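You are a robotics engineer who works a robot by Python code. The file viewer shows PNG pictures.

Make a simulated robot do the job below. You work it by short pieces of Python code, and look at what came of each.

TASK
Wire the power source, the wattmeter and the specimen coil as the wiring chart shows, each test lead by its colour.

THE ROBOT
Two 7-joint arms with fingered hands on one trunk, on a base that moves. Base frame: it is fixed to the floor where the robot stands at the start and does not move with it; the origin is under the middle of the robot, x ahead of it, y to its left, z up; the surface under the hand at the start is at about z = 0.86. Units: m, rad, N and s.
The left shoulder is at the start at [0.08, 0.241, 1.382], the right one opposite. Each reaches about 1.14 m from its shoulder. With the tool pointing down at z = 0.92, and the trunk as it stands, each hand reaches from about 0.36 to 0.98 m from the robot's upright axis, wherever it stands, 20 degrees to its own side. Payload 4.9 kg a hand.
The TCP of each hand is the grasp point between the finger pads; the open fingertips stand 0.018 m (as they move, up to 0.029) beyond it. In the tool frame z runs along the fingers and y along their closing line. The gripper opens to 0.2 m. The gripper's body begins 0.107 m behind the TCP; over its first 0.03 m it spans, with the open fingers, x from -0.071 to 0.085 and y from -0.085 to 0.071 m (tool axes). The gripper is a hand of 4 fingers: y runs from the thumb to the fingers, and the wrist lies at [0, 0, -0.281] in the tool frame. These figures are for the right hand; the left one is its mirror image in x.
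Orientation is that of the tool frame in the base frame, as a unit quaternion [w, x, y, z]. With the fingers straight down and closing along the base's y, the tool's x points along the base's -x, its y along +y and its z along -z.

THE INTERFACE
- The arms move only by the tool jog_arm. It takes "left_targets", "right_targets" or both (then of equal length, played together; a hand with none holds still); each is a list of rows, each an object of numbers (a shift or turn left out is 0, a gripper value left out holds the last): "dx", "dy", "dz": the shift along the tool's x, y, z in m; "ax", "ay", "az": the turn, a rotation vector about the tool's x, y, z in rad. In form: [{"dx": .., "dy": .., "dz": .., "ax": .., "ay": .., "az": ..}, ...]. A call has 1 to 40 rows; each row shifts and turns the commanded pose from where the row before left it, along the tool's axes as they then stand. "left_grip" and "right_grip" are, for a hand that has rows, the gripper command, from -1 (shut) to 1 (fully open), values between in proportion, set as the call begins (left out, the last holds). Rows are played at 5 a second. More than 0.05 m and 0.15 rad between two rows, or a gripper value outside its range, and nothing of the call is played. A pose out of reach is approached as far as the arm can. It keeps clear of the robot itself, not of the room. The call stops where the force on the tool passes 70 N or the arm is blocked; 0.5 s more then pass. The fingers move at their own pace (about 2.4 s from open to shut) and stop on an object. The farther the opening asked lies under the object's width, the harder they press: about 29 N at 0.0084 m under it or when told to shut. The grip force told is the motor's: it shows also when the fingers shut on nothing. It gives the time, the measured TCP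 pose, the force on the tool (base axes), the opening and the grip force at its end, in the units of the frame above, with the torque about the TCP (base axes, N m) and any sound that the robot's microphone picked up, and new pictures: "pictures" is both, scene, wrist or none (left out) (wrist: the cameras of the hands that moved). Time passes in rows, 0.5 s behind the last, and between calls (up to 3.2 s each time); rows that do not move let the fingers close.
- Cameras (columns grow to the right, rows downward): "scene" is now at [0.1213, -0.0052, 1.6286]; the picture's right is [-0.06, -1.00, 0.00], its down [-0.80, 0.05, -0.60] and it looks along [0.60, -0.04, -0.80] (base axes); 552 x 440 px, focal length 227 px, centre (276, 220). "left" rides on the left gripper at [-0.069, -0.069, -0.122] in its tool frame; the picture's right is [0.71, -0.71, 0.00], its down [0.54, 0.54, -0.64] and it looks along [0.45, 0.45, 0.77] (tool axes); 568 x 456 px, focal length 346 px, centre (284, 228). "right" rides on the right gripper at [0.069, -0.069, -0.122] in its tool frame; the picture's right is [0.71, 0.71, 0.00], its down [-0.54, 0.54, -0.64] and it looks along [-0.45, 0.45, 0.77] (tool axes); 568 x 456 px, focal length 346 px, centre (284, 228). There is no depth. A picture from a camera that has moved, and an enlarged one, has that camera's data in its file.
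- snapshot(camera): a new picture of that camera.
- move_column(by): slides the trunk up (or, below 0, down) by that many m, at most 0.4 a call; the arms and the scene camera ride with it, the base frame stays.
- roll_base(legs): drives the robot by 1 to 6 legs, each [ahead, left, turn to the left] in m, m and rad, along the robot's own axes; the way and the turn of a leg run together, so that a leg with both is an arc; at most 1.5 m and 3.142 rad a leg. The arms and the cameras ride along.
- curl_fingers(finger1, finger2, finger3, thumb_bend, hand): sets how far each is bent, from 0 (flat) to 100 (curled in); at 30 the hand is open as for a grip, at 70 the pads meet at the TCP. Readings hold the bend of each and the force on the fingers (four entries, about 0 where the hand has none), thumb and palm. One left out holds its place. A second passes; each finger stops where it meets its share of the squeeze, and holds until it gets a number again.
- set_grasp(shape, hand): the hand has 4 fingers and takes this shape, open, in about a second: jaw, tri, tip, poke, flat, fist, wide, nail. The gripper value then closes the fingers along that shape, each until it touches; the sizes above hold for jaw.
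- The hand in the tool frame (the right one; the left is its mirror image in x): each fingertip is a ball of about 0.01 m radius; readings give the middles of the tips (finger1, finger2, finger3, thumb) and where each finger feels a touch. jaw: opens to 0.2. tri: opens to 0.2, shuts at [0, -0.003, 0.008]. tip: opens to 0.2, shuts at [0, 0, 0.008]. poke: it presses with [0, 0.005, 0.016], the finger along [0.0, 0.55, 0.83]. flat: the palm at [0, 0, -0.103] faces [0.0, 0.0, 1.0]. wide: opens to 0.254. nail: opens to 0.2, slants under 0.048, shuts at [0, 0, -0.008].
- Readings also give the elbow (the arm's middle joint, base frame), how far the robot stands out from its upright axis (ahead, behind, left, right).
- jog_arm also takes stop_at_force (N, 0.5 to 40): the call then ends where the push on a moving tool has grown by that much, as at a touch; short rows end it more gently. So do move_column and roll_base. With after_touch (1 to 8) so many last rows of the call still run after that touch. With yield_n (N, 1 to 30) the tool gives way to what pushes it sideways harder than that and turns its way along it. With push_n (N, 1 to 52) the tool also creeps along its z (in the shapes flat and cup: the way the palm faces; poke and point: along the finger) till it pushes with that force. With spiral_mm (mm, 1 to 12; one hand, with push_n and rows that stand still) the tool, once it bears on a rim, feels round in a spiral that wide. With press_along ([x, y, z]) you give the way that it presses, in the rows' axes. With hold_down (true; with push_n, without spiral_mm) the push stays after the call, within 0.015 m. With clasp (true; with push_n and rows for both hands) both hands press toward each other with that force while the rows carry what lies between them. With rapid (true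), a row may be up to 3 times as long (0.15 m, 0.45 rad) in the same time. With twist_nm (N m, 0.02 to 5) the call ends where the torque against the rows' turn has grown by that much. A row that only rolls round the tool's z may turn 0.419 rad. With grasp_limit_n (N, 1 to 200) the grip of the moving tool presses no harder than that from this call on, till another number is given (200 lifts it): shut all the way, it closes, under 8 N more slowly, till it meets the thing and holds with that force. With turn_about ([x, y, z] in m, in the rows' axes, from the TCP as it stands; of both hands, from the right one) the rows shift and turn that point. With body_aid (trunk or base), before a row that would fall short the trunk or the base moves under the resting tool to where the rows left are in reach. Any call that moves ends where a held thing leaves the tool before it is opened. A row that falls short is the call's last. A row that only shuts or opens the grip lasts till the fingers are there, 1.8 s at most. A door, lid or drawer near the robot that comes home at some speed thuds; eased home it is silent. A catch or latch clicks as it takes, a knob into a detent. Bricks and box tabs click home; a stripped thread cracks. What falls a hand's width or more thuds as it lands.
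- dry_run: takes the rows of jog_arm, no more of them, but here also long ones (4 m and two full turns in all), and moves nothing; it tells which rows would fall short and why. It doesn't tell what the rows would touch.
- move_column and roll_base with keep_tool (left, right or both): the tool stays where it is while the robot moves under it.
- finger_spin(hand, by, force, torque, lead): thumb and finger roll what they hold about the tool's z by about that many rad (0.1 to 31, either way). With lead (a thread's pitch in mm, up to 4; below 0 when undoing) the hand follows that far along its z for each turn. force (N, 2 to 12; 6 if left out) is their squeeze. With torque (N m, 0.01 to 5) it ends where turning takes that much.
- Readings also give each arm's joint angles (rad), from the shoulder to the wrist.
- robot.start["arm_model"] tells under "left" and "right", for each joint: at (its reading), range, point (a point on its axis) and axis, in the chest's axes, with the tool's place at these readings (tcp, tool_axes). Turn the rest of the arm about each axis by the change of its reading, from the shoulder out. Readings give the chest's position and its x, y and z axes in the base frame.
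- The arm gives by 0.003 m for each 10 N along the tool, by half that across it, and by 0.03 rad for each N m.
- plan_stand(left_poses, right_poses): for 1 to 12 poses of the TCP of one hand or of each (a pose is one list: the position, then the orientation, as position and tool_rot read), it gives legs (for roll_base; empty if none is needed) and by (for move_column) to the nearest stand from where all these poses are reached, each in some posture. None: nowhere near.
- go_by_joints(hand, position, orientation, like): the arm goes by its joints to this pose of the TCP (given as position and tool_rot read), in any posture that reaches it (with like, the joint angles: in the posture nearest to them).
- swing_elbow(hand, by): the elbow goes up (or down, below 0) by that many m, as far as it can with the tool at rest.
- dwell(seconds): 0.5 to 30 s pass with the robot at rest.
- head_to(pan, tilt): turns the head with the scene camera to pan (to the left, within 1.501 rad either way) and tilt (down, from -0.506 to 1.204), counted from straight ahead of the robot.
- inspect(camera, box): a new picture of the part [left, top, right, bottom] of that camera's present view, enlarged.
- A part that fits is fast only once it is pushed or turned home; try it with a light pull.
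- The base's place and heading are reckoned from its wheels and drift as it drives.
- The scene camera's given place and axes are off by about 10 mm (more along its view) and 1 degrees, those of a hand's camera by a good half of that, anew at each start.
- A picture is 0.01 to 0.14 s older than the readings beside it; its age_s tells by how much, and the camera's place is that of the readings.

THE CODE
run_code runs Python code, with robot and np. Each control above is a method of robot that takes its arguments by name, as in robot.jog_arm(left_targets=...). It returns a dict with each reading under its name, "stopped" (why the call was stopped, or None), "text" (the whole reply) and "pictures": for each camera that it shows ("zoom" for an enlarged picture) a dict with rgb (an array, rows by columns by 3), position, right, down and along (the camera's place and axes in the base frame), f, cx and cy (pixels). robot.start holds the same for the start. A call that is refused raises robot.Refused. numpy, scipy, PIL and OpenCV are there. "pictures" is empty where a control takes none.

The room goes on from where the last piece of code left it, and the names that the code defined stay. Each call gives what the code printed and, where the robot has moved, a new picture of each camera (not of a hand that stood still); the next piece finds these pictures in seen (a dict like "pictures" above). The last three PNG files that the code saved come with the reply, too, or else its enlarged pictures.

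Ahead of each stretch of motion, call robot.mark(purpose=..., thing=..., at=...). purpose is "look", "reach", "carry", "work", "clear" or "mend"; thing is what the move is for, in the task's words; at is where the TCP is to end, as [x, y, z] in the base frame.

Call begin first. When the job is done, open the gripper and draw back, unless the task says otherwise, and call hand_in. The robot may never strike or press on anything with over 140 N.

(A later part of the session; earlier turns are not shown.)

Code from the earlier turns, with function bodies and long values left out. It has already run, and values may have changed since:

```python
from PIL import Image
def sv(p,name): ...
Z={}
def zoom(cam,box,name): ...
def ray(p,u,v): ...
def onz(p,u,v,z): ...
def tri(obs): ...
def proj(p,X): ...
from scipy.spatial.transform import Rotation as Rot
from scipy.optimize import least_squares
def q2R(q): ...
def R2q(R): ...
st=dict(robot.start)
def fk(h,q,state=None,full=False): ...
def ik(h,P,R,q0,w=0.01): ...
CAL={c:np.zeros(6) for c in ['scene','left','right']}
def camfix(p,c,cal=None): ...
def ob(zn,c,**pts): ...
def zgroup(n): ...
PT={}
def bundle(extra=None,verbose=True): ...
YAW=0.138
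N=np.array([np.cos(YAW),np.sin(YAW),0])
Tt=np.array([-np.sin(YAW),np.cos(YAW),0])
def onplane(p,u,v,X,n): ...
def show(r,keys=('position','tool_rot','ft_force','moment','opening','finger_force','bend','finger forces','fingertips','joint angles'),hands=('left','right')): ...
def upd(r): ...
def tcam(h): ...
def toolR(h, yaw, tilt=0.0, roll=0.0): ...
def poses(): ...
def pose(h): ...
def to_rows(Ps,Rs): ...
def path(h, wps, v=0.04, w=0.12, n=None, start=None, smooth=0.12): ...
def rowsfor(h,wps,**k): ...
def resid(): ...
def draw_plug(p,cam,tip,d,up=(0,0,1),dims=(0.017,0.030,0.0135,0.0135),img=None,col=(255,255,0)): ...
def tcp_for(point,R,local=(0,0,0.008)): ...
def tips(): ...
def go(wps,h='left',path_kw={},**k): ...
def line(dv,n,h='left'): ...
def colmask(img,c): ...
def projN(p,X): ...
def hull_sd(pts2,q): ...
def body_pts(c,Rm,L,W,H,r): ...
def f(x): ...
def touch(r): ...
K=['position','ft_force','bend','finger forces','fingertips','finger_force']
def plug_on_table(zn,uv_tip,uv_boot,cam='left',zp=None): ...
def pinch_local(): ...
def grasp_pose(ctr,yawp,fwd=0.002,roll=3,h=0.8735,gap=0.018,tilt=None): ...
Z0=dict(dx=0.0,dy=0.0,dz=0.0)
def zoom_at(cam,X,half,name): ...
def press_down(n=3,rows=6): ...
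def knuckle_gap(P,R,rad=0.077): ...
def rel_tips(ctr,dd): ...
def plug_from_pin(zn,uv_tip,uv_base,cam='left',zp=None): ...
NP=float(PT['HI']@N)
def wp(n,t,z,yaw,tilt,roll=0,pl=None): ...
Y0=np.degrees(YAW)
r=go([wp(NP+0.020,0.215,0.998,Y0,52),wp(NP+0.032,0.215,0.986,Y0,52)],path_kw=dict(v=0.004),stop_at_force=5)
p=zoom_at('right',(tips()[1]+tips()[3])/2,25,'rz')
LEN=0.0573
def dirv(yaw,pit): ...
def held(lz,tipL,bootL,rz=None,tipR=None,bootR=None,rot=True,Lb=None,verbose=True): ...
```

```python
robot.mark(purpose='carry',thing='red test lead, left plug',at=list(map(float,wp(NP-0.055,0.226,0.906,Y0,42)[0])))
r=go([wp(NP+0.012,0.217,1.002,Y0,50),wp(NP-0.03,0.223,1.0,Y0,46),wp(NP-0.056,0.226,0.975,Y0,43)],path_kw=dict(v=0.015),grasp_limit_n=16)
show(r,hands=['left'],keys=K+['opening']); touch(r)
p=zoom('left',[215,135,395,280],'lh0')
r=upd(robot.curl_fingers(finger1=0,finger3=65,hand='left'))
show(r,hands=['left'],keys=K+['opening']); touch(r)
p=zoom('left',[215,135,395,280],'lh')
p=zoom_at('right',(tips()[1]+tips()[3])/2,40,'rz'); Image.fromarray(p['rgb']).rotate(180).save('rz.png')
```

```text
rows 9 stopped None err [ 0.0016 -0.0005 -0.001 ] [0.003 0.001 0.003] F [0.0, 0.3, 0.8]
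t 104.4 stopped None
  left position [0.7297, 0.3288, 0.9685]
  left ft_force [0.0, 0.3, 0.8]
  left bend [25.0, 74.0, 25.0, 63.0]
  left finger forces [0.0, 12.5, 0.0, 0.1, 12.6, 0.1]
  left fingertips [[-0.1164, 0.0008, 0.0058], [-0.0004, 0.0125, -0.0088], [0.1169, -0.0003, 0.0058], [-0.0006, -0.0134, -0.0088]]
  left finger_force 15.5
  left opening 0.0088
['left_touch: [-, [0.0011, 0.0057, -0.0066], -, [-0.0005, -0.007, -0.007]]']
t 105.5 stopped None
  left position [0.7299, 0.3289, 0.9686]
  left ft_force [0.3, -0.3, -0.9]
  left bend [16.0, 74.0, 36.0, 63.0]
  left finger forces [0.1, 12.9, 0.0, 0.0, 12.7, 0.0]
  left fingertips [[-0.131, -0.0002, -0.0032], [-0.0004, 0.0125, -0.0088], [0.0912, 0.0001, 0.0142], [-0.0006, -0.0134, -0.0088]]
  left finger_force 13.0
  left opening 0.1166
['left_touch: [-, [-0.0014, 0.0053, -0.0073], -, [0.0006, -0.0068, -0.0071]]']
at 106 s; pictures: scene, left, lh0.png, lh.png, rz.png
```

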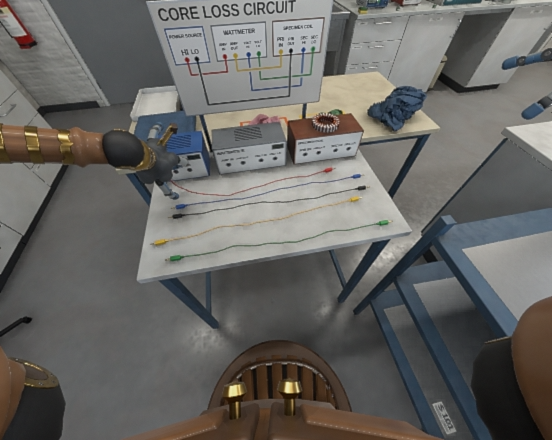

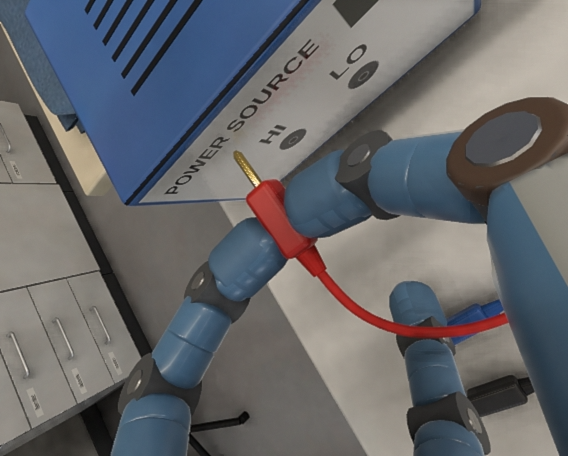

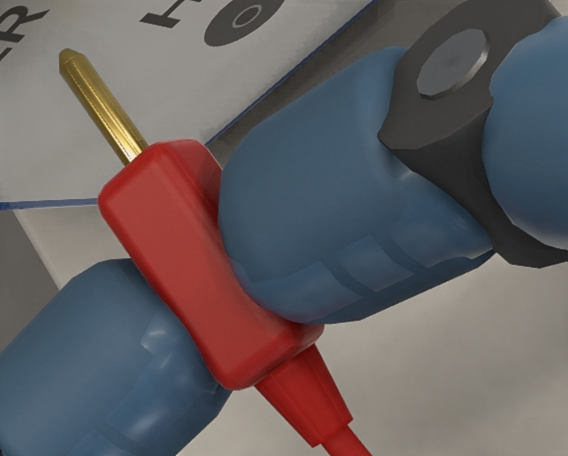

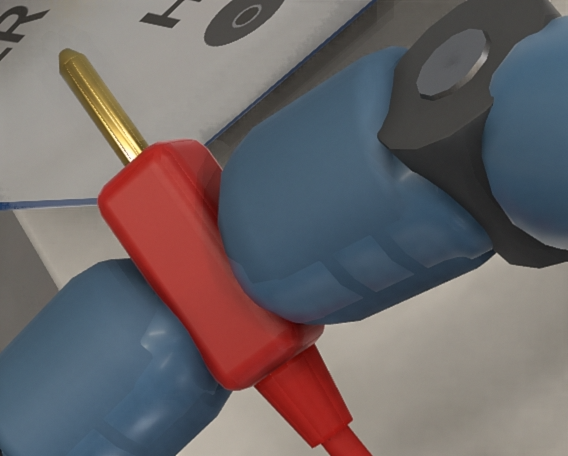

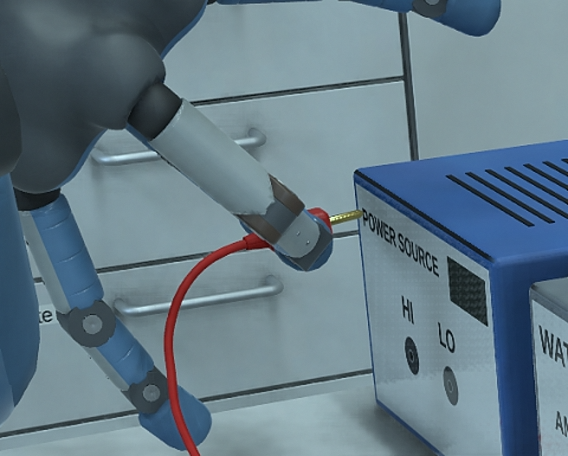

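```python
held('lh',(63,50),(337,433))
tl_,dl=held('lh',(63,50),(337,433),'rz',(362,213),(245,242))
p=zoom('left',[265,50,395,154],'sk')
print([proj(camfix(p,'left'),PT[n]) for n in ('HI','LO')])
```

```text
tip [0.7606 0.3325 0.9772] yaw 8.1 pitch 7.6 | pinch behind tip 0.0365 off axis [-0.0004  0.0003  0.003 ] | rel tilt 35.4 res [-0.   0.  -0.1  0.1 -0.5 -0.   1. ]
tip [0.7609 0.3329 0.9766] yaw 9.4 pitch 4.9 | pinch behind tip 0.0369 off axis [-0.0003  0.0008  0.002 ] | rel tilt 38.0 res [ 0.   0.3 -0.4 -0.1 -1.1  0.1  0.7 -0.6  0.3]
  right cam offset px [-0.4 -0.8]
[array([122.9604, 395.1652]), array([429.059 , 120.7128])]
at 106 s; pictures: sk.png
```

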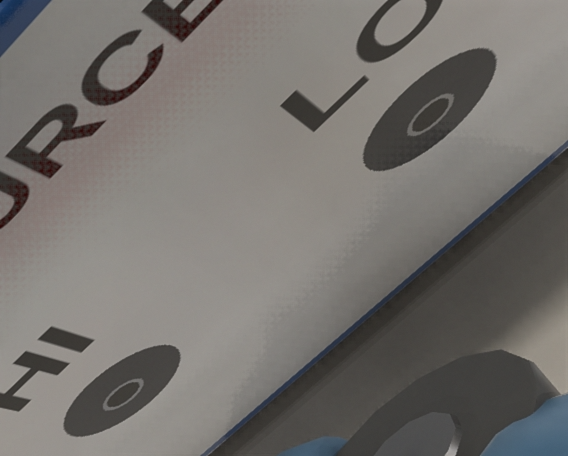

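```python
ob('sk','left',HI=(123,394),LO=(430,116))
s,G=bundle(verbose=False); print(CAL['left'],PT['HI'],PT['LO'],G['plug'],G['topP'])
tl_,dl=held('lh',(63,50),(337,433),'rz',(362,213),(245,242))
def insert_pose(sock,gap,tl_,dl,roll=0,pitch=0,off=(0,0,0)):
    # hand pose that puts the pin tip 'gap' before the socket, pin along N
    rel=np.arctan2(dl[2],-dl[0]); R0=toolR('left',YAW,rel,np.radians(roll)); d0=R0@dl; dw=dirv(YAW,np.radians(pitch))
    ax=np.cross(d0,dw); R=Rot.from_rotvec(ax/max(np.linalg.norm(ax),1e-9)*np.arcsin(min(1,np.linalg.norm(ax)))).as_matrix()@R0
    X=PT[sock]-gap*N+np.array(off); return X-R@tl_,R
Pi,Ri=insert_pose('HI',0.010,tl_,dl,pitch=1.5)
print(Pi,'front',Pi+Ri@np.array([-0.1387,0,-0.0104]),'rear',Pi+Ri@np.array([0.0225,0,0.008]))
r=go([(Pi-0.006*N+[0,0,0.012],Ri),(Pi,Ri)],path_kw=dict(n=16))
show(r,hands=['left'],keys=K+['opening']); touch(r); print(tips())
p=zoom('left',[185,100,395,268],'lh')
p=zoom_at('right',(tips()[1]+tips()[3])/2+0.01*N,25,'rz'); Image.fromarray(p['rgb']).rotate(180).save('rz.png')
```

```text
[-0.0012  0.0013  0.0201 -0.0012  0.0011  0.0024] [0.7783 0.3373 0.9035] [0.7849 0.2873 0.9037] 0.8672510393555165 0.9778041347904042
tip [0.7608 0.3329 0.9766] yaw 9.4 pitch 4.9 | pinch behind tip 0.0367 off axis [-0.0003  0.0007  0.0019] | rel tilt 38.0 res [ 0.   0.2 -0.4 -0.1 -1.   0.1  0.7 -0.6  0.3]
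  right cam offset px [-0.6 -0.4]
[0.737  0.3327 0.8973] front [0.8366 0.3442 0.9936] rear [0.7248 0.3313 0.8768]
rows 16 stopped None err [-0.0051 -0.0031  0.0096] [-0.006  0.031  0.   ] F [-7.5, -1.4, 27.4]
t 109.0 stopped None
  left position [0.7319, 0.3296, 0.9069]
  left ft_force [-7.5, -1.4, 27.4]
  left bend [1.0, 73.0, 54.0, 63.0]
  left finger forces [0.1, 9.0, 27.6, 0.0, 9.1, 0.0]
  left fingertips [[-0.1396, 0.0002, -0.0099], [-0.001, 0.0145, -0.0089], [0.0493, 0.0001, 0.0116], [-0.0001, -0.0124, -0.0085]]
  left finger_force 22.2
  left opening 0.1257
['left_touch: [-, [-0.0001, 0.0073, -0.0093], [0.0547, 0.0006, 0.0175], [0.0004, -0.0045, -0.0075]]']
[array([0.8355, 0.342 , 1.0002]), array([0.7256, 0.3435, 0.9145]), array([0.7002, 0.326 , 0.8676]), array([0.7282, 0.3167, 0.9137])]
at 109 s; pictures: scene, left, lh.png, rz.png
```

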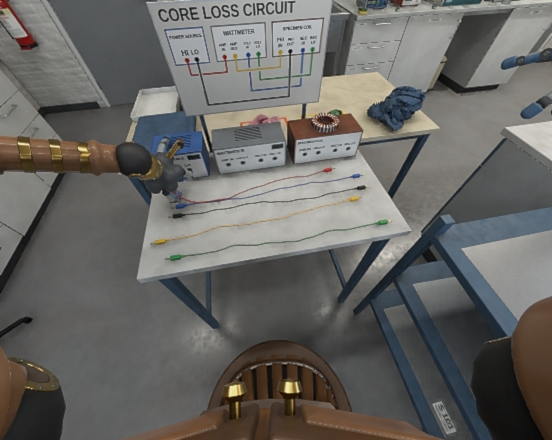

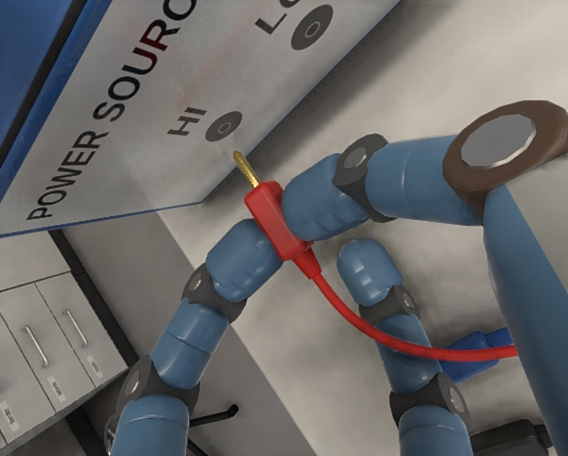

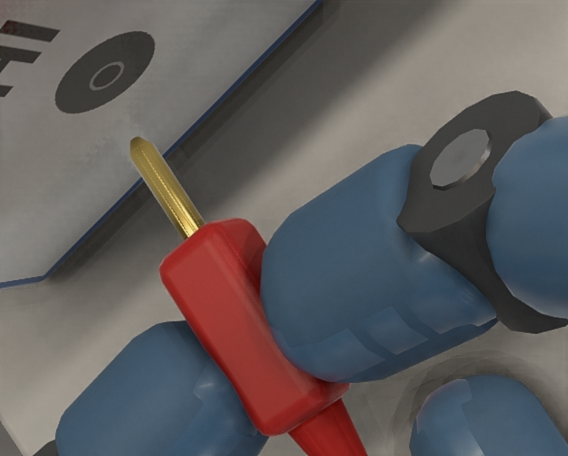

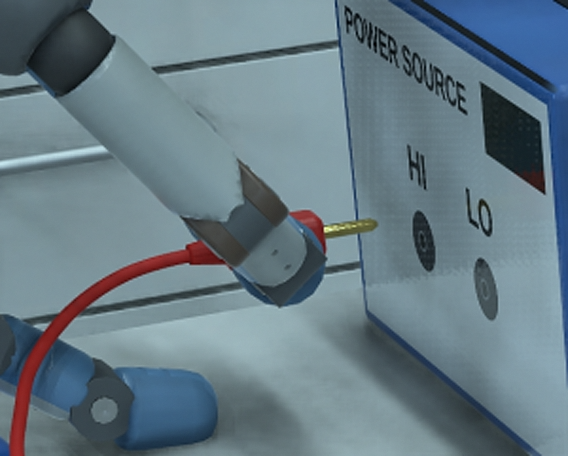

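```python
robot.mark(purpose='mend',thing='red test lead, left plug',at=list(map(float,Pi+[0,0,0.02])))
r=upd(robot.jog_arm(left_targets=line(np.array([0,0,0.024])-0.004*N,3)))
show(r,hands=['left'],keys=K+['opening']); touch(r)
r=upd(robot.curl_fingers(finger3=65,hand='left'))
show(r,hands=['left'],keys=K+['opening']); touch(r)
```

```text
t 110.0 stopped None
  left position [0.7307, 0.3316, 0.9219]
  left ft_force [-0.6, 0.2, 3.1]
  left bend [0.0, 73.0, 48.0, 63.0]
  left finger forces [0.0, 9.2, 2.5, 0.0, 9.2, 0.0]
  left fingertips [[-0.1396, 0.0002, -0.0099], [-0.0001, 0.0154, -0.0077], [0.0636, 0.0006, 0.0145], [-0.0001, -0.0124, -0.0085]]
  left finger_force 10.7
  left opening 0.1257
['left_touch: [-, [-0.0001, 0.0079, -0.0099], [0.0664, -0.0007, 0.026], [0.0003, -0.005, -0.0078]]']
t 110.9 stopped None
  left position [0.7311, 0.3317, 0.9202]
  left ft_force [0.2, 0.6, -0.1]
  left bend [0.0, 73.0, 52.0, 63.0]
  left finger forces [0.1, 8.9, 0.1, 0.1, 9.0, 0.0]
  left fingertips [[-0.1396, 0.0002, -0.0099], [-0.0001, 0.0154, -0.0077], [0.0521, 0.0003, 0.0138], [-0.0001, -0.0124, -0.0085]]
  left finger_force 8.7
  left opening 0.1257
['left_touch: [-, [0.0003, 0.0081, -0.0098], -, [0.0007, -0.0053, -0.0082]]']
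at 111 s; pictures: scene, left
```

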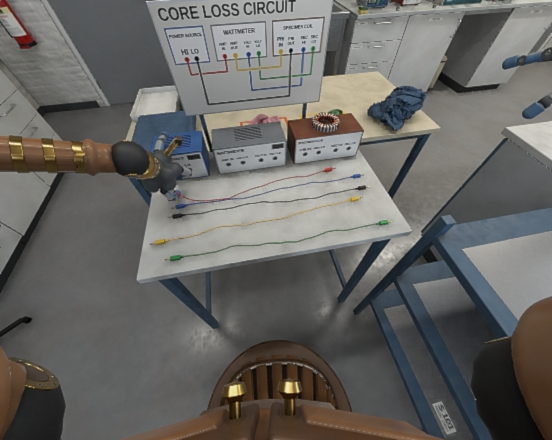

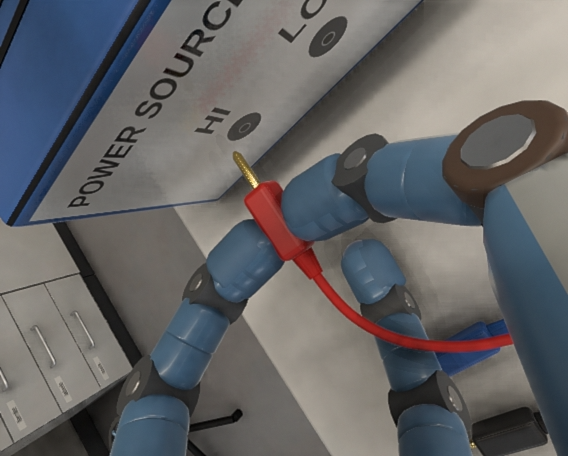

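```python
r=upd(robot.dwell(seconds=1.5))
show(r,hands=['left'],keys=K); touch(r)
```

```text
t 112.4 stopped None
  left position [0.7311, 0.3317, 0.9201]
  left ft_force [0.4, -0.6, -0.4]
  left bend [0.0, 73.0, 52.0, 63.0]
  left finger forces [0.1, 9.0, 0.0, 0.0, 9.1, 0.0]
  left fingertips [[-0.1396, 0.0002, -0.0099], [-0.0001, 0.0154, -0.0077], [0.0521, 0.0003, 0.0138], [-0.0001, -0.0124, -0.0085]]
  left finger_force 9.2
['left_touch: [-, [0.0001, 0.0083, -0.009], -, [0.0006, -0.0048, -0.0075]]']
at 112 s; pictures: scene
```

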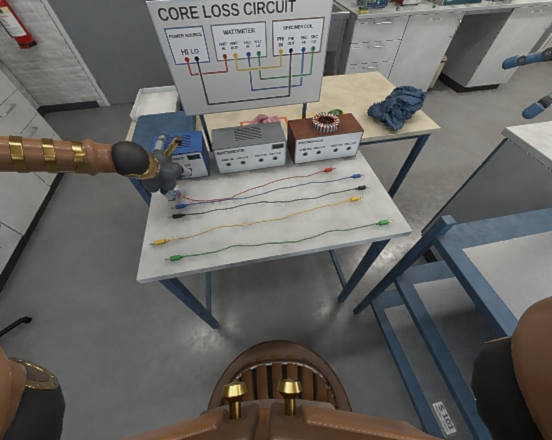

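```python
r=upd(robot.curl_fingers(finger3=65,hand='left'))
show(r,hands=['left'],keys=K); touch(r)
if r['left_bend'][2]<63:
    r=upd(robot.dwell(seconds=1.0)); show(r,hands=['left'],keys=K); touch(r)
```

```text
t 113.3 stopped None
  left position [0.7311, 0.3317, 0.9201]
  left ft_force [0.7, -0.6, -0.4]
  left bend [0.0, 73.0, 58.0, 63.0]
  left finger forces [0.1, 9.0, 0.0, 0.0, 9.0, 0.0]
  left fingertips [[-0.1396, 0.0002, -0.0099], [-0.0001, 0.0154, -0.0077], [0.0372, 0.0002, 0.0123], [-0.0001, -0.0124, -0.0085]]
  left finger_force 8.8
['left_touch: [-, [-0.0001, 0.0079, -0.0081], -, [-0.0008, -0.005, -0.0075]]']
t 114.4 stopped None
  left position [0.7311, 0.3317, 0.92]
  left ft_force [0.1, -0.5, -0.2]
  left bend [0.0, 72.0, 59.0, 62.0]
  left finger forces [0.0, 9.2, 0.1, 0.1, 9.2, 0.0]
  left fingertips [[-0.1396, 0.0002, -0.0099], [-0.0003, 0.0172, -0.0067], [0.0333, -0.0001, 0.0114], [0.0001, -0.01, -0.0114]]
  left finger_force 9.9
['left_touch: [-, [0.0001, 0.0099, -0.0078], -, [-0.0001, -0.003, -0.0098]]']
at 114 s; pictures: scene
```

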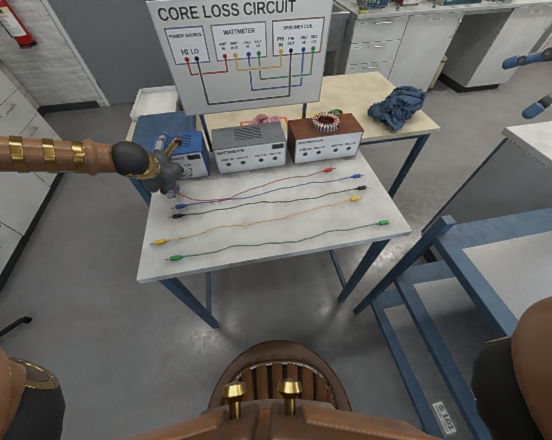

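```python
p=robot.snapshot(camera='left')['pictures']['left']; sv(p,'lfull.png')
p=zoom('left',[185,100,435,300],'lh')
p=zoom_at('right',(tips()[1]+tips()[3])/2-0.01*N-[0,0,0.01],32,'rz'); Image.fromarray(p['rgb']).rotate(180).save('rz.png')
```

```text
at 114 s; pictures: lfull.png, lh.png, rz.png
```

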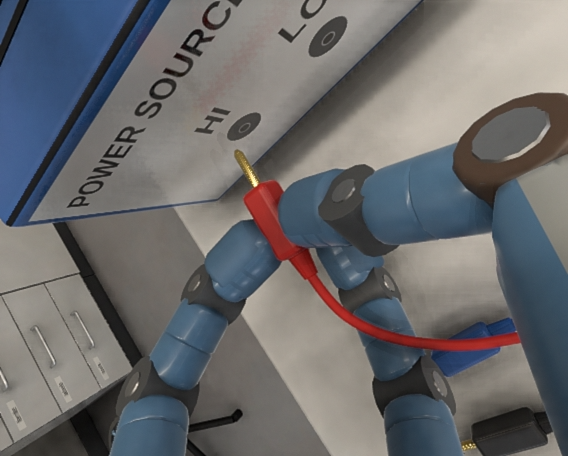

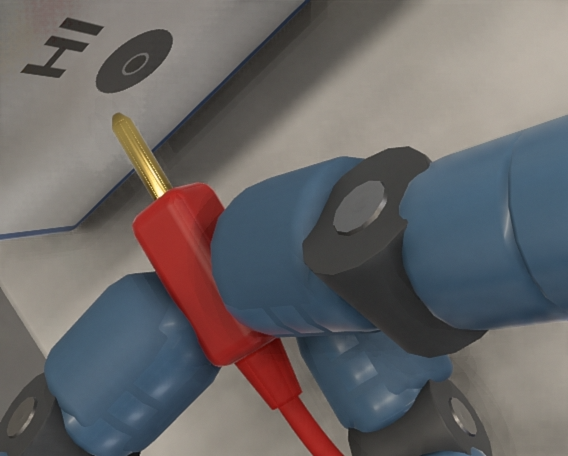

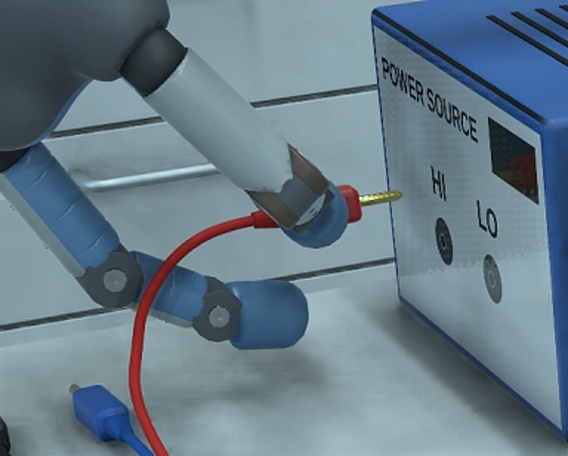

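```python
r=upd(robot.curl_fingers(finger3=69,hand='left'))
show(r,hands=['left'],keys=K); touch(r)
p=zoom('left',[195,105,405,273],'lh')
p=zoom_at('right',(tips()[1]+tips()[3])/2+0.005*N-[0,0,0.008],28,'rz'); Image.fromarray(p['rgb']).rotate(180).save('rz.png')
```

```text
t 115.2 stopped None
  left position [0.7312, 0.3317, 0.92]
  left ft_force [0.3, -0.2, -1.2]
  left bend [0.0, 72.0, 62.0, 62.0]
  left finger forces [0.1, 9.2, 0.0, 0.0, 9.1, 0.0]
  left fingertips [[-0.1396, 0.0002, -0.0099], [-0.0003, 0.0172, -0.0067], [0.0266, 0.0004, 0.011], [0.0001, -0.01, -0.0114]]
  left finger_force 8.8
['left_touch: [-, [-0.0002, 0.0103, -0.0081], -, [-0.0001, -0.0022, -0.0099]]']
at 115 s; pictures: scene, lh.png, rz.png
```

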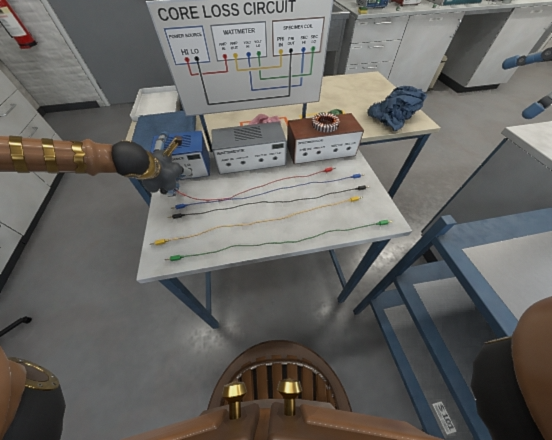

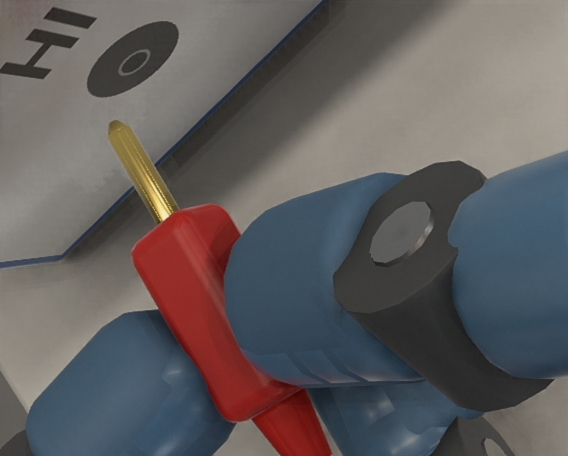

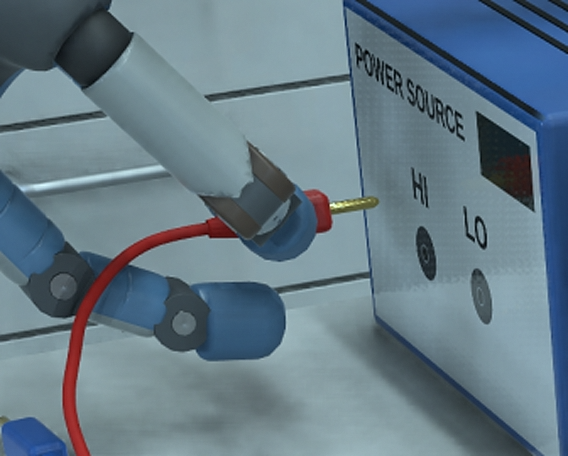

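```python
p=zoom('left',[185,100,435,300],'lh')
tl_,dl=held('lh',(116,115),(286,401),'rz',(378,202),(208,229))
Pi,Ri=insert_pose('HI',0.007,tl_,dl,pitch=1.5)
print(Pi,'front',Pi+Ri@np.array(st['left_fingertips'][0]),'rear',Pi+Ri@np.array(st['left_fingertips'][2]))
robot.mark(purpose='carry',thing='red test lead, left plug',at=list(map(float,Pi)))
r=go([(Pi,Ri)],path_kw=dict(v=0.004),stop_at_force=4)
show(r,hands=['left'],keys=K); touch(r); print(tips())
p=zoom('left',[185,100,435,300],'lh')
p=zoom_at('right',(tips()[1]+tips()[3])/2+0.015*N,22,'rz'); Image.fromarray(p['rgb']).rotate(180).save('rz.png')
p=zoom('left',[185,100,285,180],'lt')
```

```text
tip [0.7644 0.335  0.9253] yaw 2.8 pitch 1.2 | pinch behind tip 0.0392 off axis [-0.0001  0.0015  0.0026] | rel tilt 38.3 res [ 0.2  0.7 -1.1 -0.6 -1.4  0.4  1.  -0.8  0.4]
  right cam offset px [ 5. -8.]
[0.7386 0.3301 0.898 ] front [0.8372 0.3515 0.9951] rear [0.7254 0.3277 0.8726]
rows 8 stopped None err [-0.0013 -0.0007 -0.0001] [ 0.004  0.007 -0.003] F [0.8, 0.1, -1.5]
t 117.4 stopped None
  left position [0.7373, 0.3294, 0.8979]
  left ft_force [0.8, 0.1, -1.5]
  left bend [0.0, 72.0, 63.0, 62.0]
  left finger forces [0.0, 9.2, 0.0, 0.1, 9.0, 0.0]
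  left fingertips [[-0.1396, 0.0002, -0.0099], [-0.0003, 0.0172, -0.0067], [0.0253, 0.0, 0.0104], [0.0001, -0.01, -0.0114]]
  left finger_force 9.2
['left_touch: [-, [-0.0002, 0.0093, -0.0082], -, [-0.0002, -0.0025, -0.0103]]']
[array([0.8366, 0.35  , 0.9944]), array([0.7298, 0.3454, 0.9033]), array([0.7247, 0.3268, 0.8738]), array([0.7322, 0.3181, 0.9066])]
at 117 s; pictures: scene, left, lh.png, rz.png, lt.png
```

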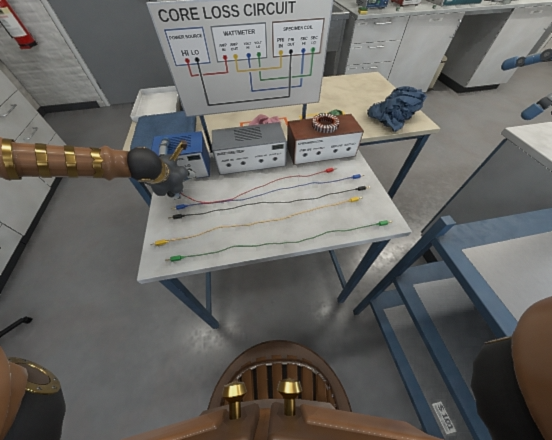

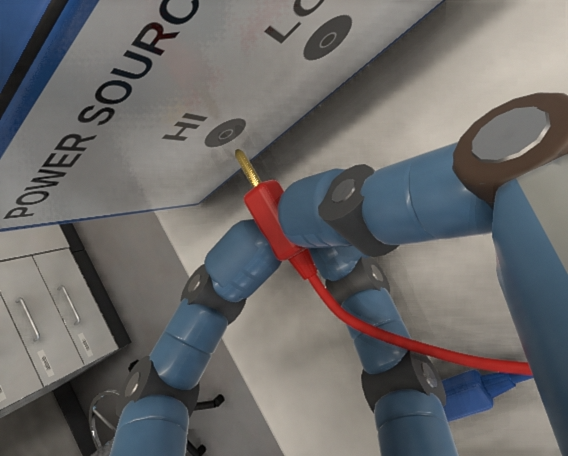

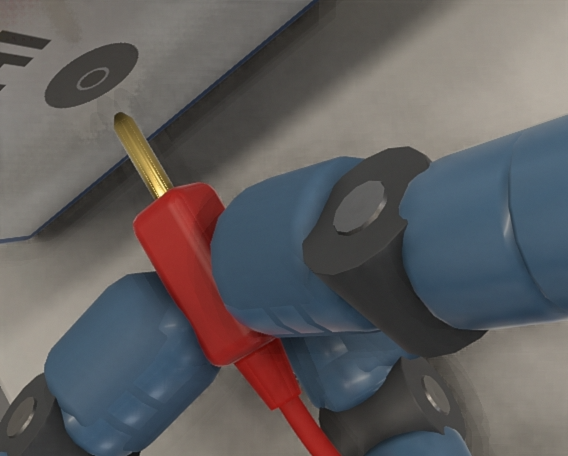

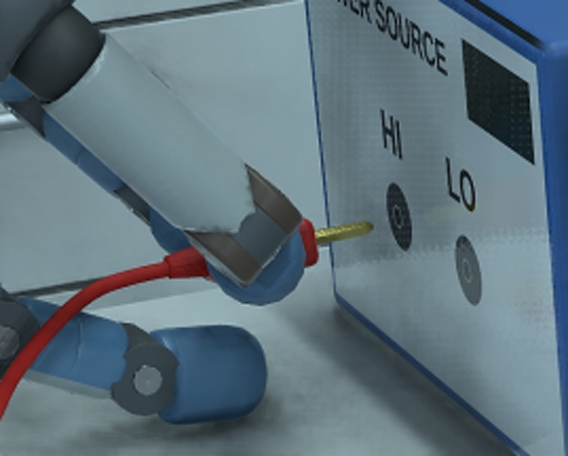

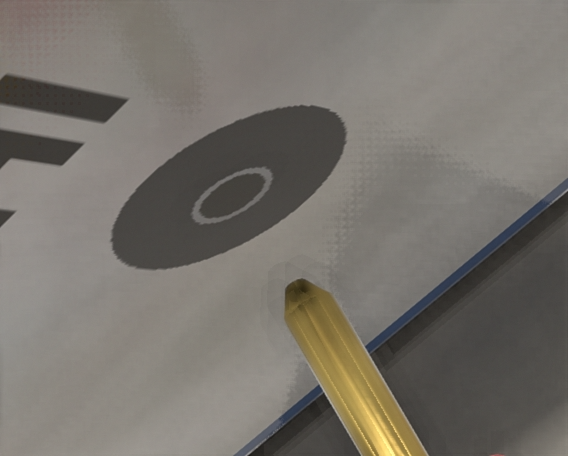

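```python
UP=np.array([0,0,1.])
def offset(sock,lz,tipL,sockL,rz=None,tipR=None,sockR=None,rot=True,prior=None):
    a=camfix(Z[lz],'left'); X0=onplane(a,*sockL,PT[sock],N)
    print('socket seen at',np.round(X0-PT[sock],4),'px err',np.round(np.array(sockL)-proj(a,PT[sock]),1))
    X=PT[sock]
    if rz: b=camfix(Z[rz],'right'); dR=(np.array(tipR,float)-sockR)*(-1 if rot else 1)
    def f(x):
        r=list((proj(a,X+x)-proj(a,X)-(np.array(tipL,float)-sockL))/a['f']*0.15/0.0002)
        if rz: r+=list((proj(b,X+x)-proj(b,X)-dR)/b['f']*np.linalg.norm(X-b['position'])/0.0004)
        if prior is not None: r+=list((X+x-prior)/0.0015)
        return r
    s=least_squares(f,-0.007*N,x_scale=0.001); x=s.x
    print('tip - socket: n %.4f  t %.4f  z %.4f'%(x@N,x@Tt,x[2]),'res',np.round(s.fun,1)); return x
x=offset('HI','lt',(296,284),(232,195),'rz',(373,227),(397,215))
tl_,dl=held('lh',(118,114),(286,401),'rz',(373,227),(165,268))
P,R=pose('left'); print(P+R@tl_-PT['HI'])
```

```text
socket seen at [-0.0003  0.0025 -0.0013] px err [-12.8  23.4]
tip - socket: n -0.0071  t 0.0003  z -0.0022 res [-0.1 -0.2  0.4 -0.2]
tip [0.7691 0.3364 0.9047] yaw 7.3 pitch 1.3 | pinch behind tip 0.0383 off axis [-0.0001  0.0003  0.0011] | rel tilt 38.2 res [ 0.  -0.1 -0.1  0.2  0.   0.3  0.4  0.6  0. ]
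  right cam offset px [ -4.  -14.9]
[-0.0092 -0.001   0.0013]
at 117 s; pictures: none, as the robot has not moved
```

```python
robot.mark(purpose='work',thing='red test lead into POWER SOURCE HI',at=list(map(float,P+0.024*N)))
r=upd(robot.jog_arm(left_targets=line(-x-0.002*N,3)))
show(r,hands=['left'],keys=K); touch(r)
def looks(half=20):
    p=zoom_at('right',(tips()[1]+tips()[3])/2+0.025*N,half,'rz'); Image.fromarray(p['rgb']).rotate(180).save('rz.png')
    zoom('left',[190,110,290,190],'lt')
looks()
```

```text
t 118.2 stopped None
  left position [0.7431, 0.3311, 0.8995]
  left ft_force [-0.7, -0.2, 0.8]
  left bend [0.0, 72.0, 63.0, 62.0]
  left finger forces [0.0, 9.2, 0.1, 0.0, 9.1, 0.0]
  left fingertips [[-0.1396, 0.0002, -0.0099], [-0.0003, 0.0172, -0.0067], [0.0253, 0.0, 0.0104], [0.0001, -0.01, -0.0114]]
  left finger_force 8.8
['left_touch: [-, [0.0002, 0.01, -0.0078], -, [0.0003, -0.003, -0.0098]]']
at 118 s; pictures: scene, left, rz.png, lt.png
```

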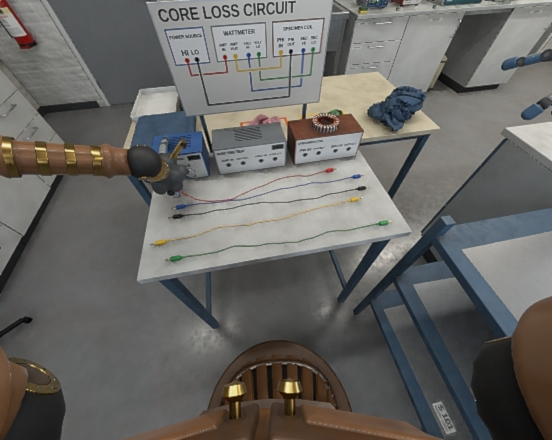

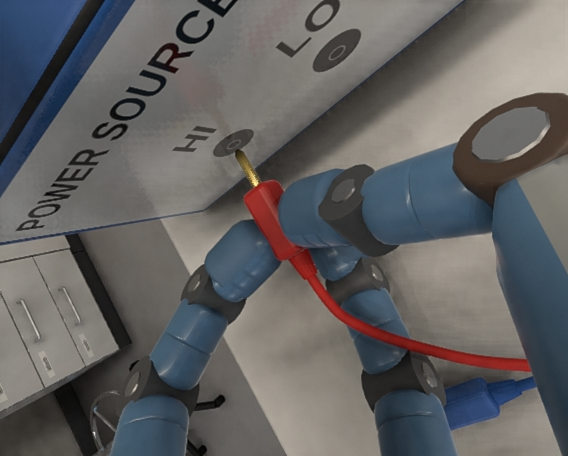

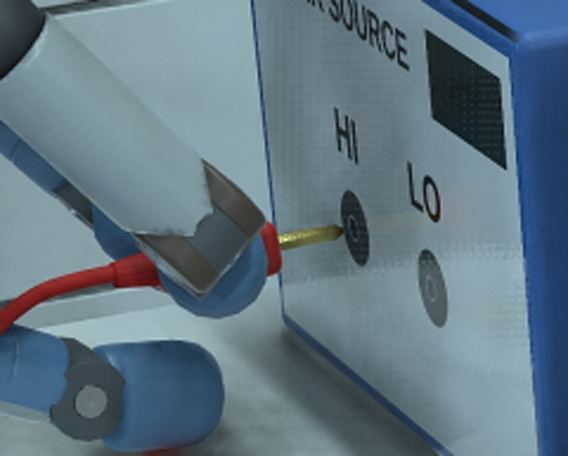

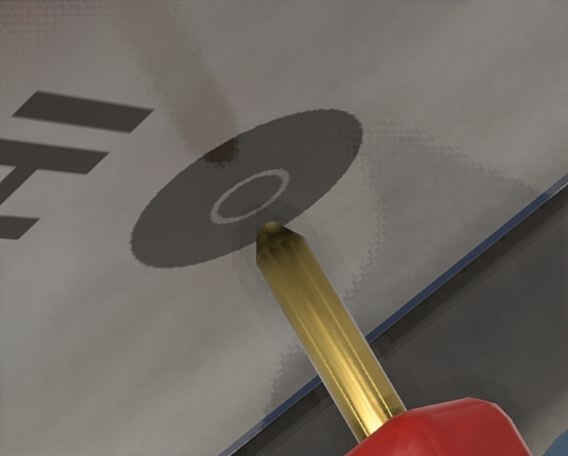

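```python
x=offset('HI','lt',(268,227),(250,196),'rz',(344,231),(353,227))
P0i=pose('left')[0]
lat=-(x-(x@N)*N)
r=upd(robot.jog_arm(left_targets=line(lat+0.002*N,1)+line(0.022*N,10),stop_at_force=9))
print('advance',(pose('left')[0]-P0i)@N)
show(r,hands=['left'],keys=K); touch(r)
looks()
zoom('left',[185,100,435,300],'lh')
```

```text
socket seen at [-0.0001  0.0006  0.0007] px err [-11.8   4.8]
tip - socket: n -0.0023  t 0.0004  z -0.0007 res [-0.  -0.1  0.2 -0.1]
advance 0.018159025604567974
t 120.9 stopped stopped in row 11 (left hand): the force on the tool changed by as much as was asked; the commanded pose now lies on the row's line, as far along as the tool got
  left position [0.7611, 0.3335, 0.9017]
  left ft_force [-2.6, -0.6, 1.1]
  left bend [0.0, 72.0, 63.0, 62.0]
  left finger forces [0.0, 9.3, 0.2, 0.0, 9.4, 0.0]
  left fingertips [[-0.1396, 0.0002, -0.0099], [0.0024, 0.017, -0.0064], [0.0243, 0.0008, 0.0107], [0.0001, -0.009, -0.0119]]
  left finger_force 9.4
['left_touch: [-, [0.0013, 0.0094, -0.0083], -, [0.001, -0.0034, -0.0096]]']
at 121 s; pictures: scene, left, rz.png, lt.png, lh.png
```

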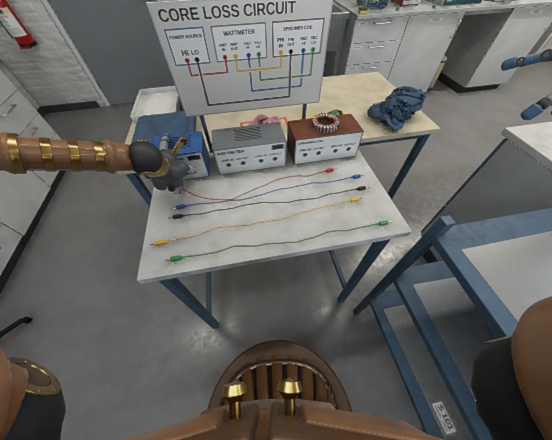

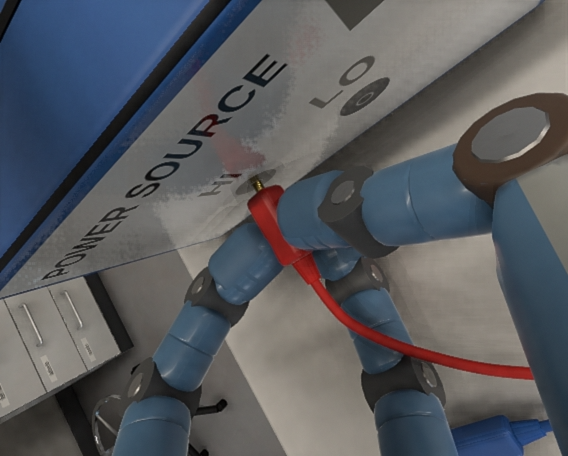

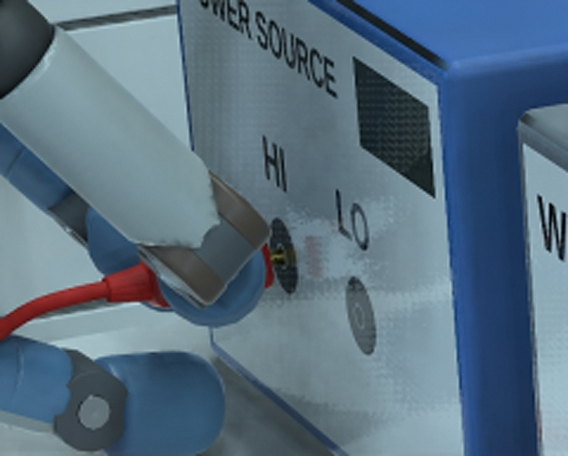

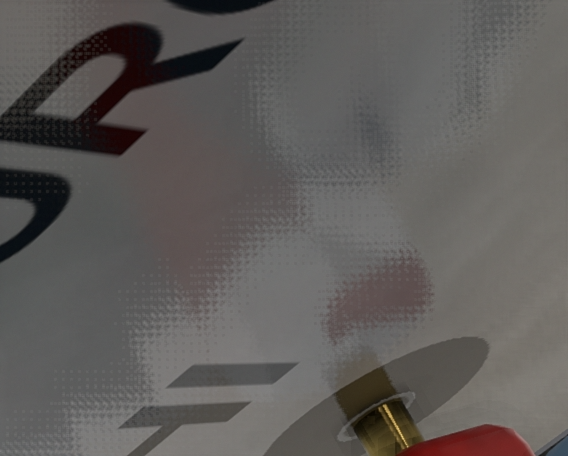

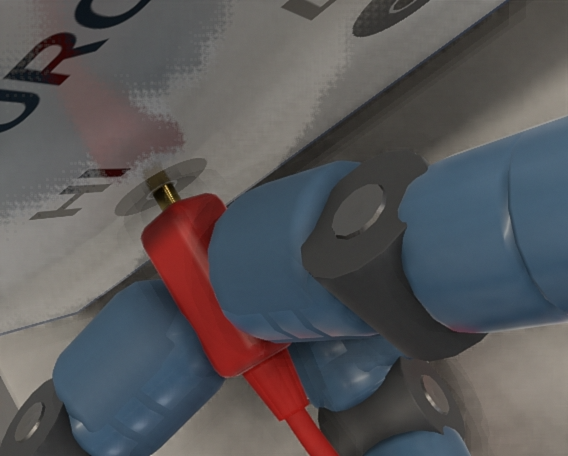

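```python
def press_in(n,rows=6):
    P,R=pose('left'); d=R.T@N
    r=upd(robot.jog_arm(left_targets=[Z0]*rows,push_n=n,press_along=[float(v) for v in d]))
    print('advance',round((pose('left')[0]-P0i)@N,4),'stopped',r['stopped']); return r
r=press_in(13,7)
show(r,hands=['left'],keys=K+['mean force']); touch(r)
p=zoom_at('right',(tips()[1]+tips()[3])/2+0.015*N,20,'rz'); Image.fromarray(p['rgb']).rotate(180).save('rz.png')
zoom('left',[200,140,390,292],'lh')
```

```text
advance 0.0246 stopped None
t 122.8 stopped None
  left position [0.7675, 0.334, 0.8997]
  left ft_force [-3.6, 0.2, 0.9]
  left bend [0.0, 73.0, 63.0, 63.0]
  left finger forces [0.1, 6.9, 0.1, 0.0, 6.9, 0.0]
  left fingertips [[-0.1396, 0.0002, -0.0099], [0.0016, 0.016, -0.0078], [0.0243, 0.0008, 0.0107], [-0.0002, -0.0076, -0.0126]]
  left finger_force 7.5
  left mean force [-8.21, -1.09, 0.73]
['left_touch: [-, [0.0009, 0.01, -0.0087], -, [0.001, -0.0027, -0.009]]']
at 123 s; pictures: scene, left, rz.png, lh.png
```

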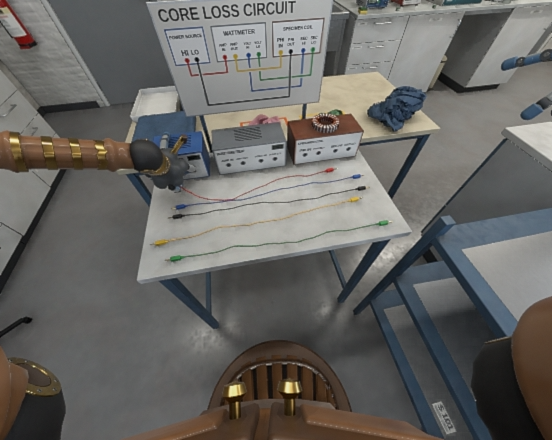

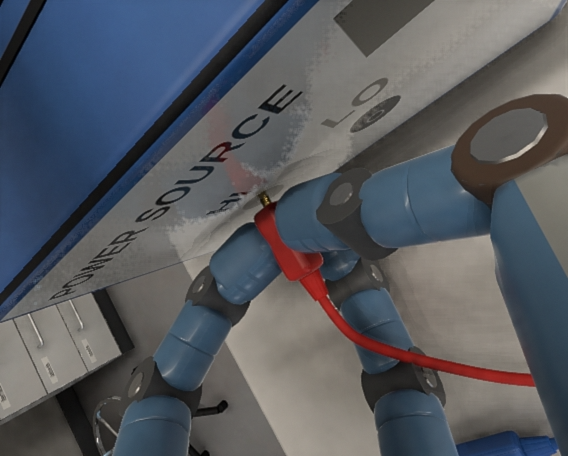

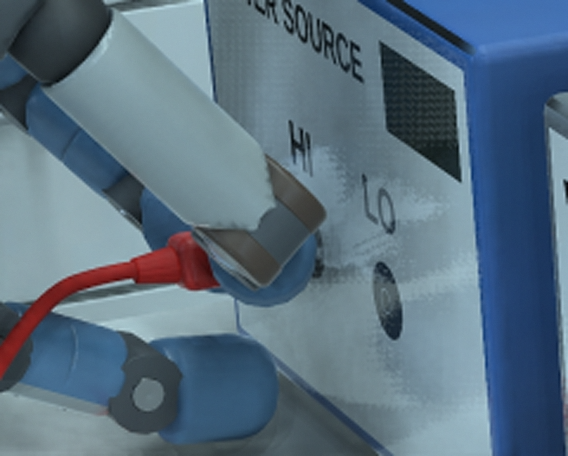

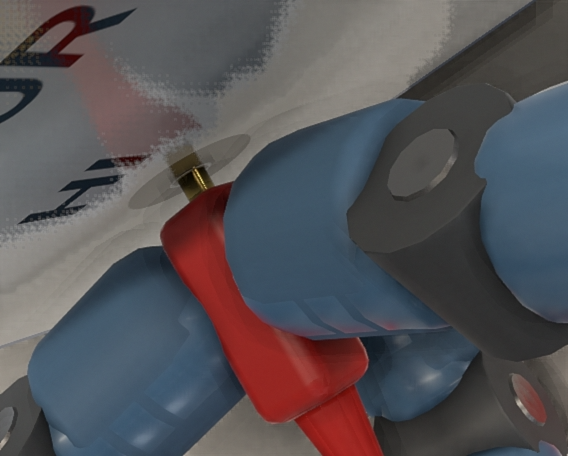

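```python
print(r['text'][-700:])
r=upd(robot.jog_arm(left_targets=line(-0.0045*N,4)+[Z0]*2))
print('advance',round((pose('left')[0]-P0i)@N,4))
show(r,hands=['left'],keys=K+['mean force']); touch(r)
zoom('left',[200,140,390,292],'lh')
```

```text
0.1
right_shape: nail
right_bend: [0.0, 30.0, 0.0, 30.0]
right_finger forces: [0.1, 0.0, 0.1, 0.1, 0.0, 0.0]
right_fingertips: [[0.1467, -0.0002, -0.0127], [0.0004, 0.1094, 0.0084], [-0.1463, 0.0001, -0.0134], [0.0, -0.1099, 0.008]]
right_joint angles: [1.433, 1.742, -1.276, 1.299, 2.002, -1.794, -2.002]
right_elbow: [0.1804, -0.6682, 1.3232]
left joints allow a turn about the tool's z of: [3.491, -4.014]
trunk travel left (down, up): [-0.253, 0.587]
robot x, y, heading: [-0.0003, -0.0001, -0.002]
stands out: [0.882, 0.3, 0.677, 0.82]
chest position: [0.0051, -0.0022, 1.2354]
chest axes: [[1.0, -0.0002, -0.0038], [0.0002, 1.0, 0.0012], [0.0038, -0.0012, 1.0]]
head pan, tilt: [-0.063, 0.927]
advance 0.0213
t 124.3 stopped None
  left position [0.7643, 0.3335, 0.9018]
  left ft_force [3.8, 1.1, -1.1]
  left bend [0.0, 73.0, 67.0, 63.0]
  left finger forces [0.0, 5.4, 0.0, 0.1, 5.1, 0.0]
  left fingertips [[-0.1396, 0.0002, -0.0099], [0.0007, 0.0158, -0.0072], [0.0151, 0.0004, 0.0103], [0.0004, -0.0091, -0.0128]]
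  left finger_force 5.5
  left mean force [3.95, 0.89, -1.17]
['left_touch: [-, [0.0006, 0.009, -0.0081], -, [0.0002, -0.0032, -0.0111]]']
at 124 s; pictures: scene, left, lh.png
```

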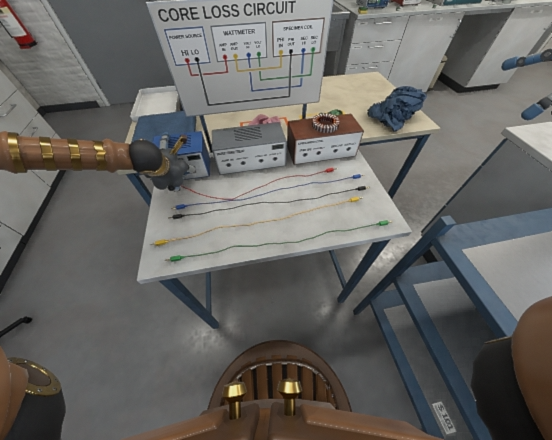

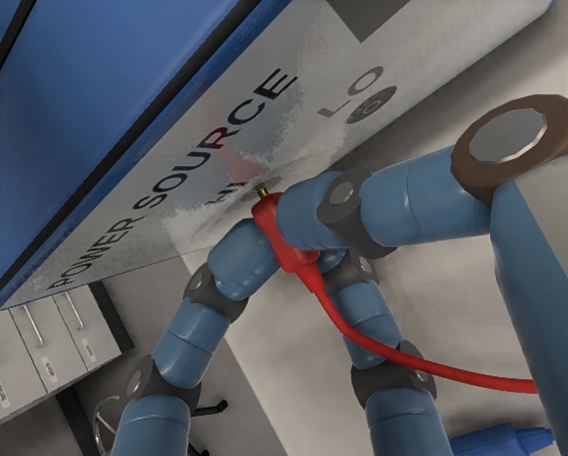

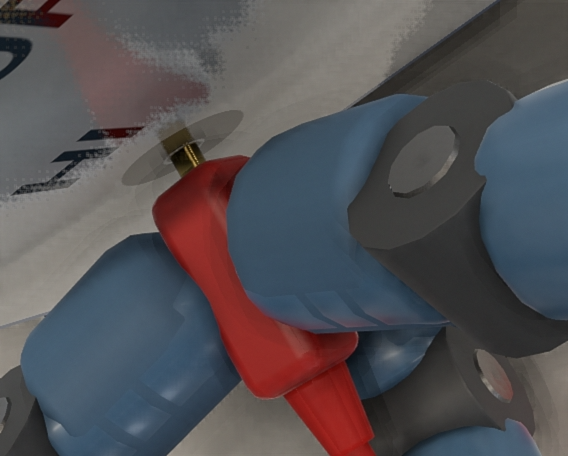

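```python
robot.mark(purpose='clear',thing='red test lead, left plug',at=[0.71,0.32,0.98])
r=upd(robot.curl_fingers(finger2=60,thumb_bend=56,hand='left'))
show(r,hands=['left'],keys=K); touch(r); print([round(t@N,4) for t in tips()])
zoom('left',[200,150,390,302],'lh')
```

```text
t 125.7 stopped None
  left position [0.7597, 0.3354, 0.902]
  left ft_force [-7.3, 1.3, 1.2]
  left bend [0.0, 65.0, 69.0, 56.0]
  left finger forces [0.1, 0.0, 0.0, 0.0, 7.0, 0.0]
  left fingertips [[-0.1396, 0.0002, -0.0099], [-0.0004, 0.0283, 0.0016], [0.0118, -0.0008, 0.0087], [0.0003, -0.0409, 0.006]]
  left finger_force 3.8
['left_touch: [-, -, -, [-0.0063, -0.042, 0.0182]]']
[np.float64(0.8998), np.float64(0.7982), np.float64(0.7951), np.float64(0.8048)]
at 126 s; pictures: scene, left, lh.png
```

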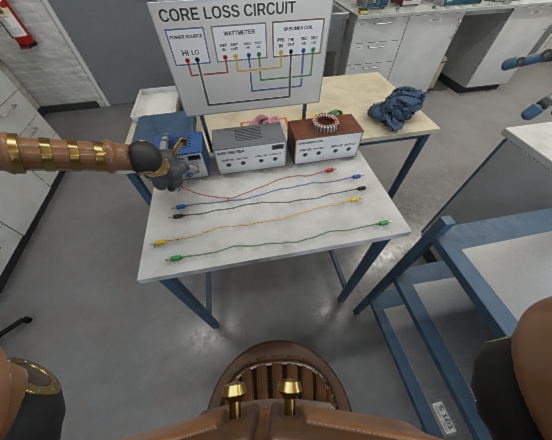

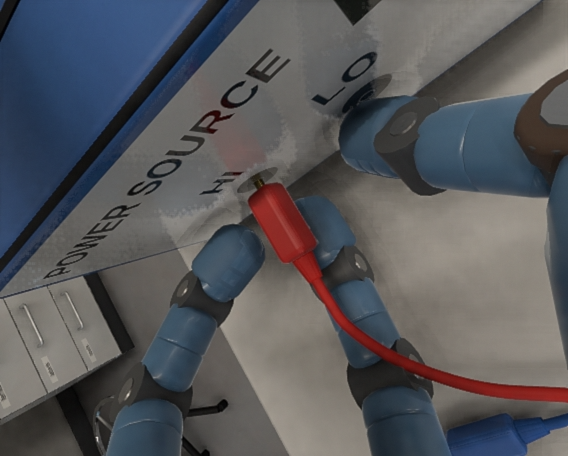

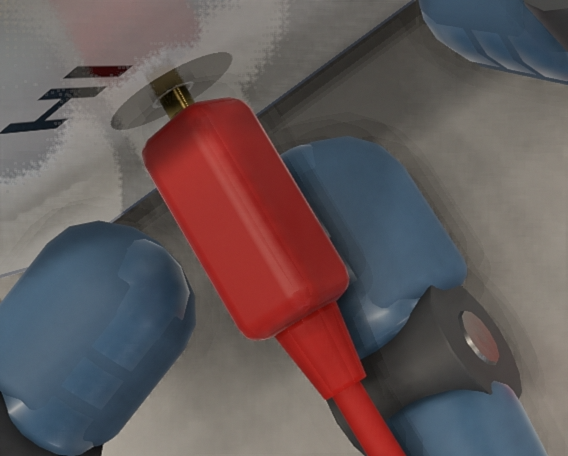

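```python
def depth(sock,lz,sockL,bootL,cam='left'):
    a=camfix(Z[lz],cam); X=PT[sock]; e=np.array(sockL)-proj(a,X)
    s=least_squares(lambda x:proj(a,X-x[0]*N+x[1]*Tt)+e-bootL,[0.04,0],x_scale=0.001)
    print('boot end %.4f before the panel, side %.4f -> pin in by %.4f'%(s.x[0],s.x[1],LEN-s.x[0]),'sock px err',np.round(e,1))
depth('HI','lh',(173,91),(346,390))
P,R=pose('left')
r=go([(P-0.03*N,R),(P-0.05*N+[0,0,0.02],R),(P-0.06*N+[0,0,0.085]-0.01*Tt,R)],path_kw=dict(v=0.02))
show(r,hands=['left'],keys=K); touch(r)
zoom_at('scene',[0.80,-0.27,0.867],45,'sz')
p=zoom_at('right',[0.80,-0.27,0.867],55,'rz')
```

```text
boot end 0.0453 before the panel, side 0.0004 -> pin in by 0.0120 sock px err [-4.  14.2]
rows 9 stopped None err [ 0.0036 -0.0029 -0.0008] [0.001 0.    0.003] F [0.6, 0.1, -0.2]
t 128.1 stopped None
  left position [0.7052, 0.3143, 0.9862]
  left ft_force [0.6, 0.1, -0.2]
  left bend [0.0, 60.0, 69.0, 56.0]
  left finger forces [0.1, 0.1, 0.1, 0.1, 0.1, 0.1]
  left fingertips [[-0.1396, 0.0002, -0.0099], [0.0, 0.035, 0.0078], [0.0118, -0.0008, 0.0087], [-0.0003, -0.0449, 0.0081]]
  left finger_force 0.1
[]
at 128 s; pictures: scene, left, sz.png, rz.png
```

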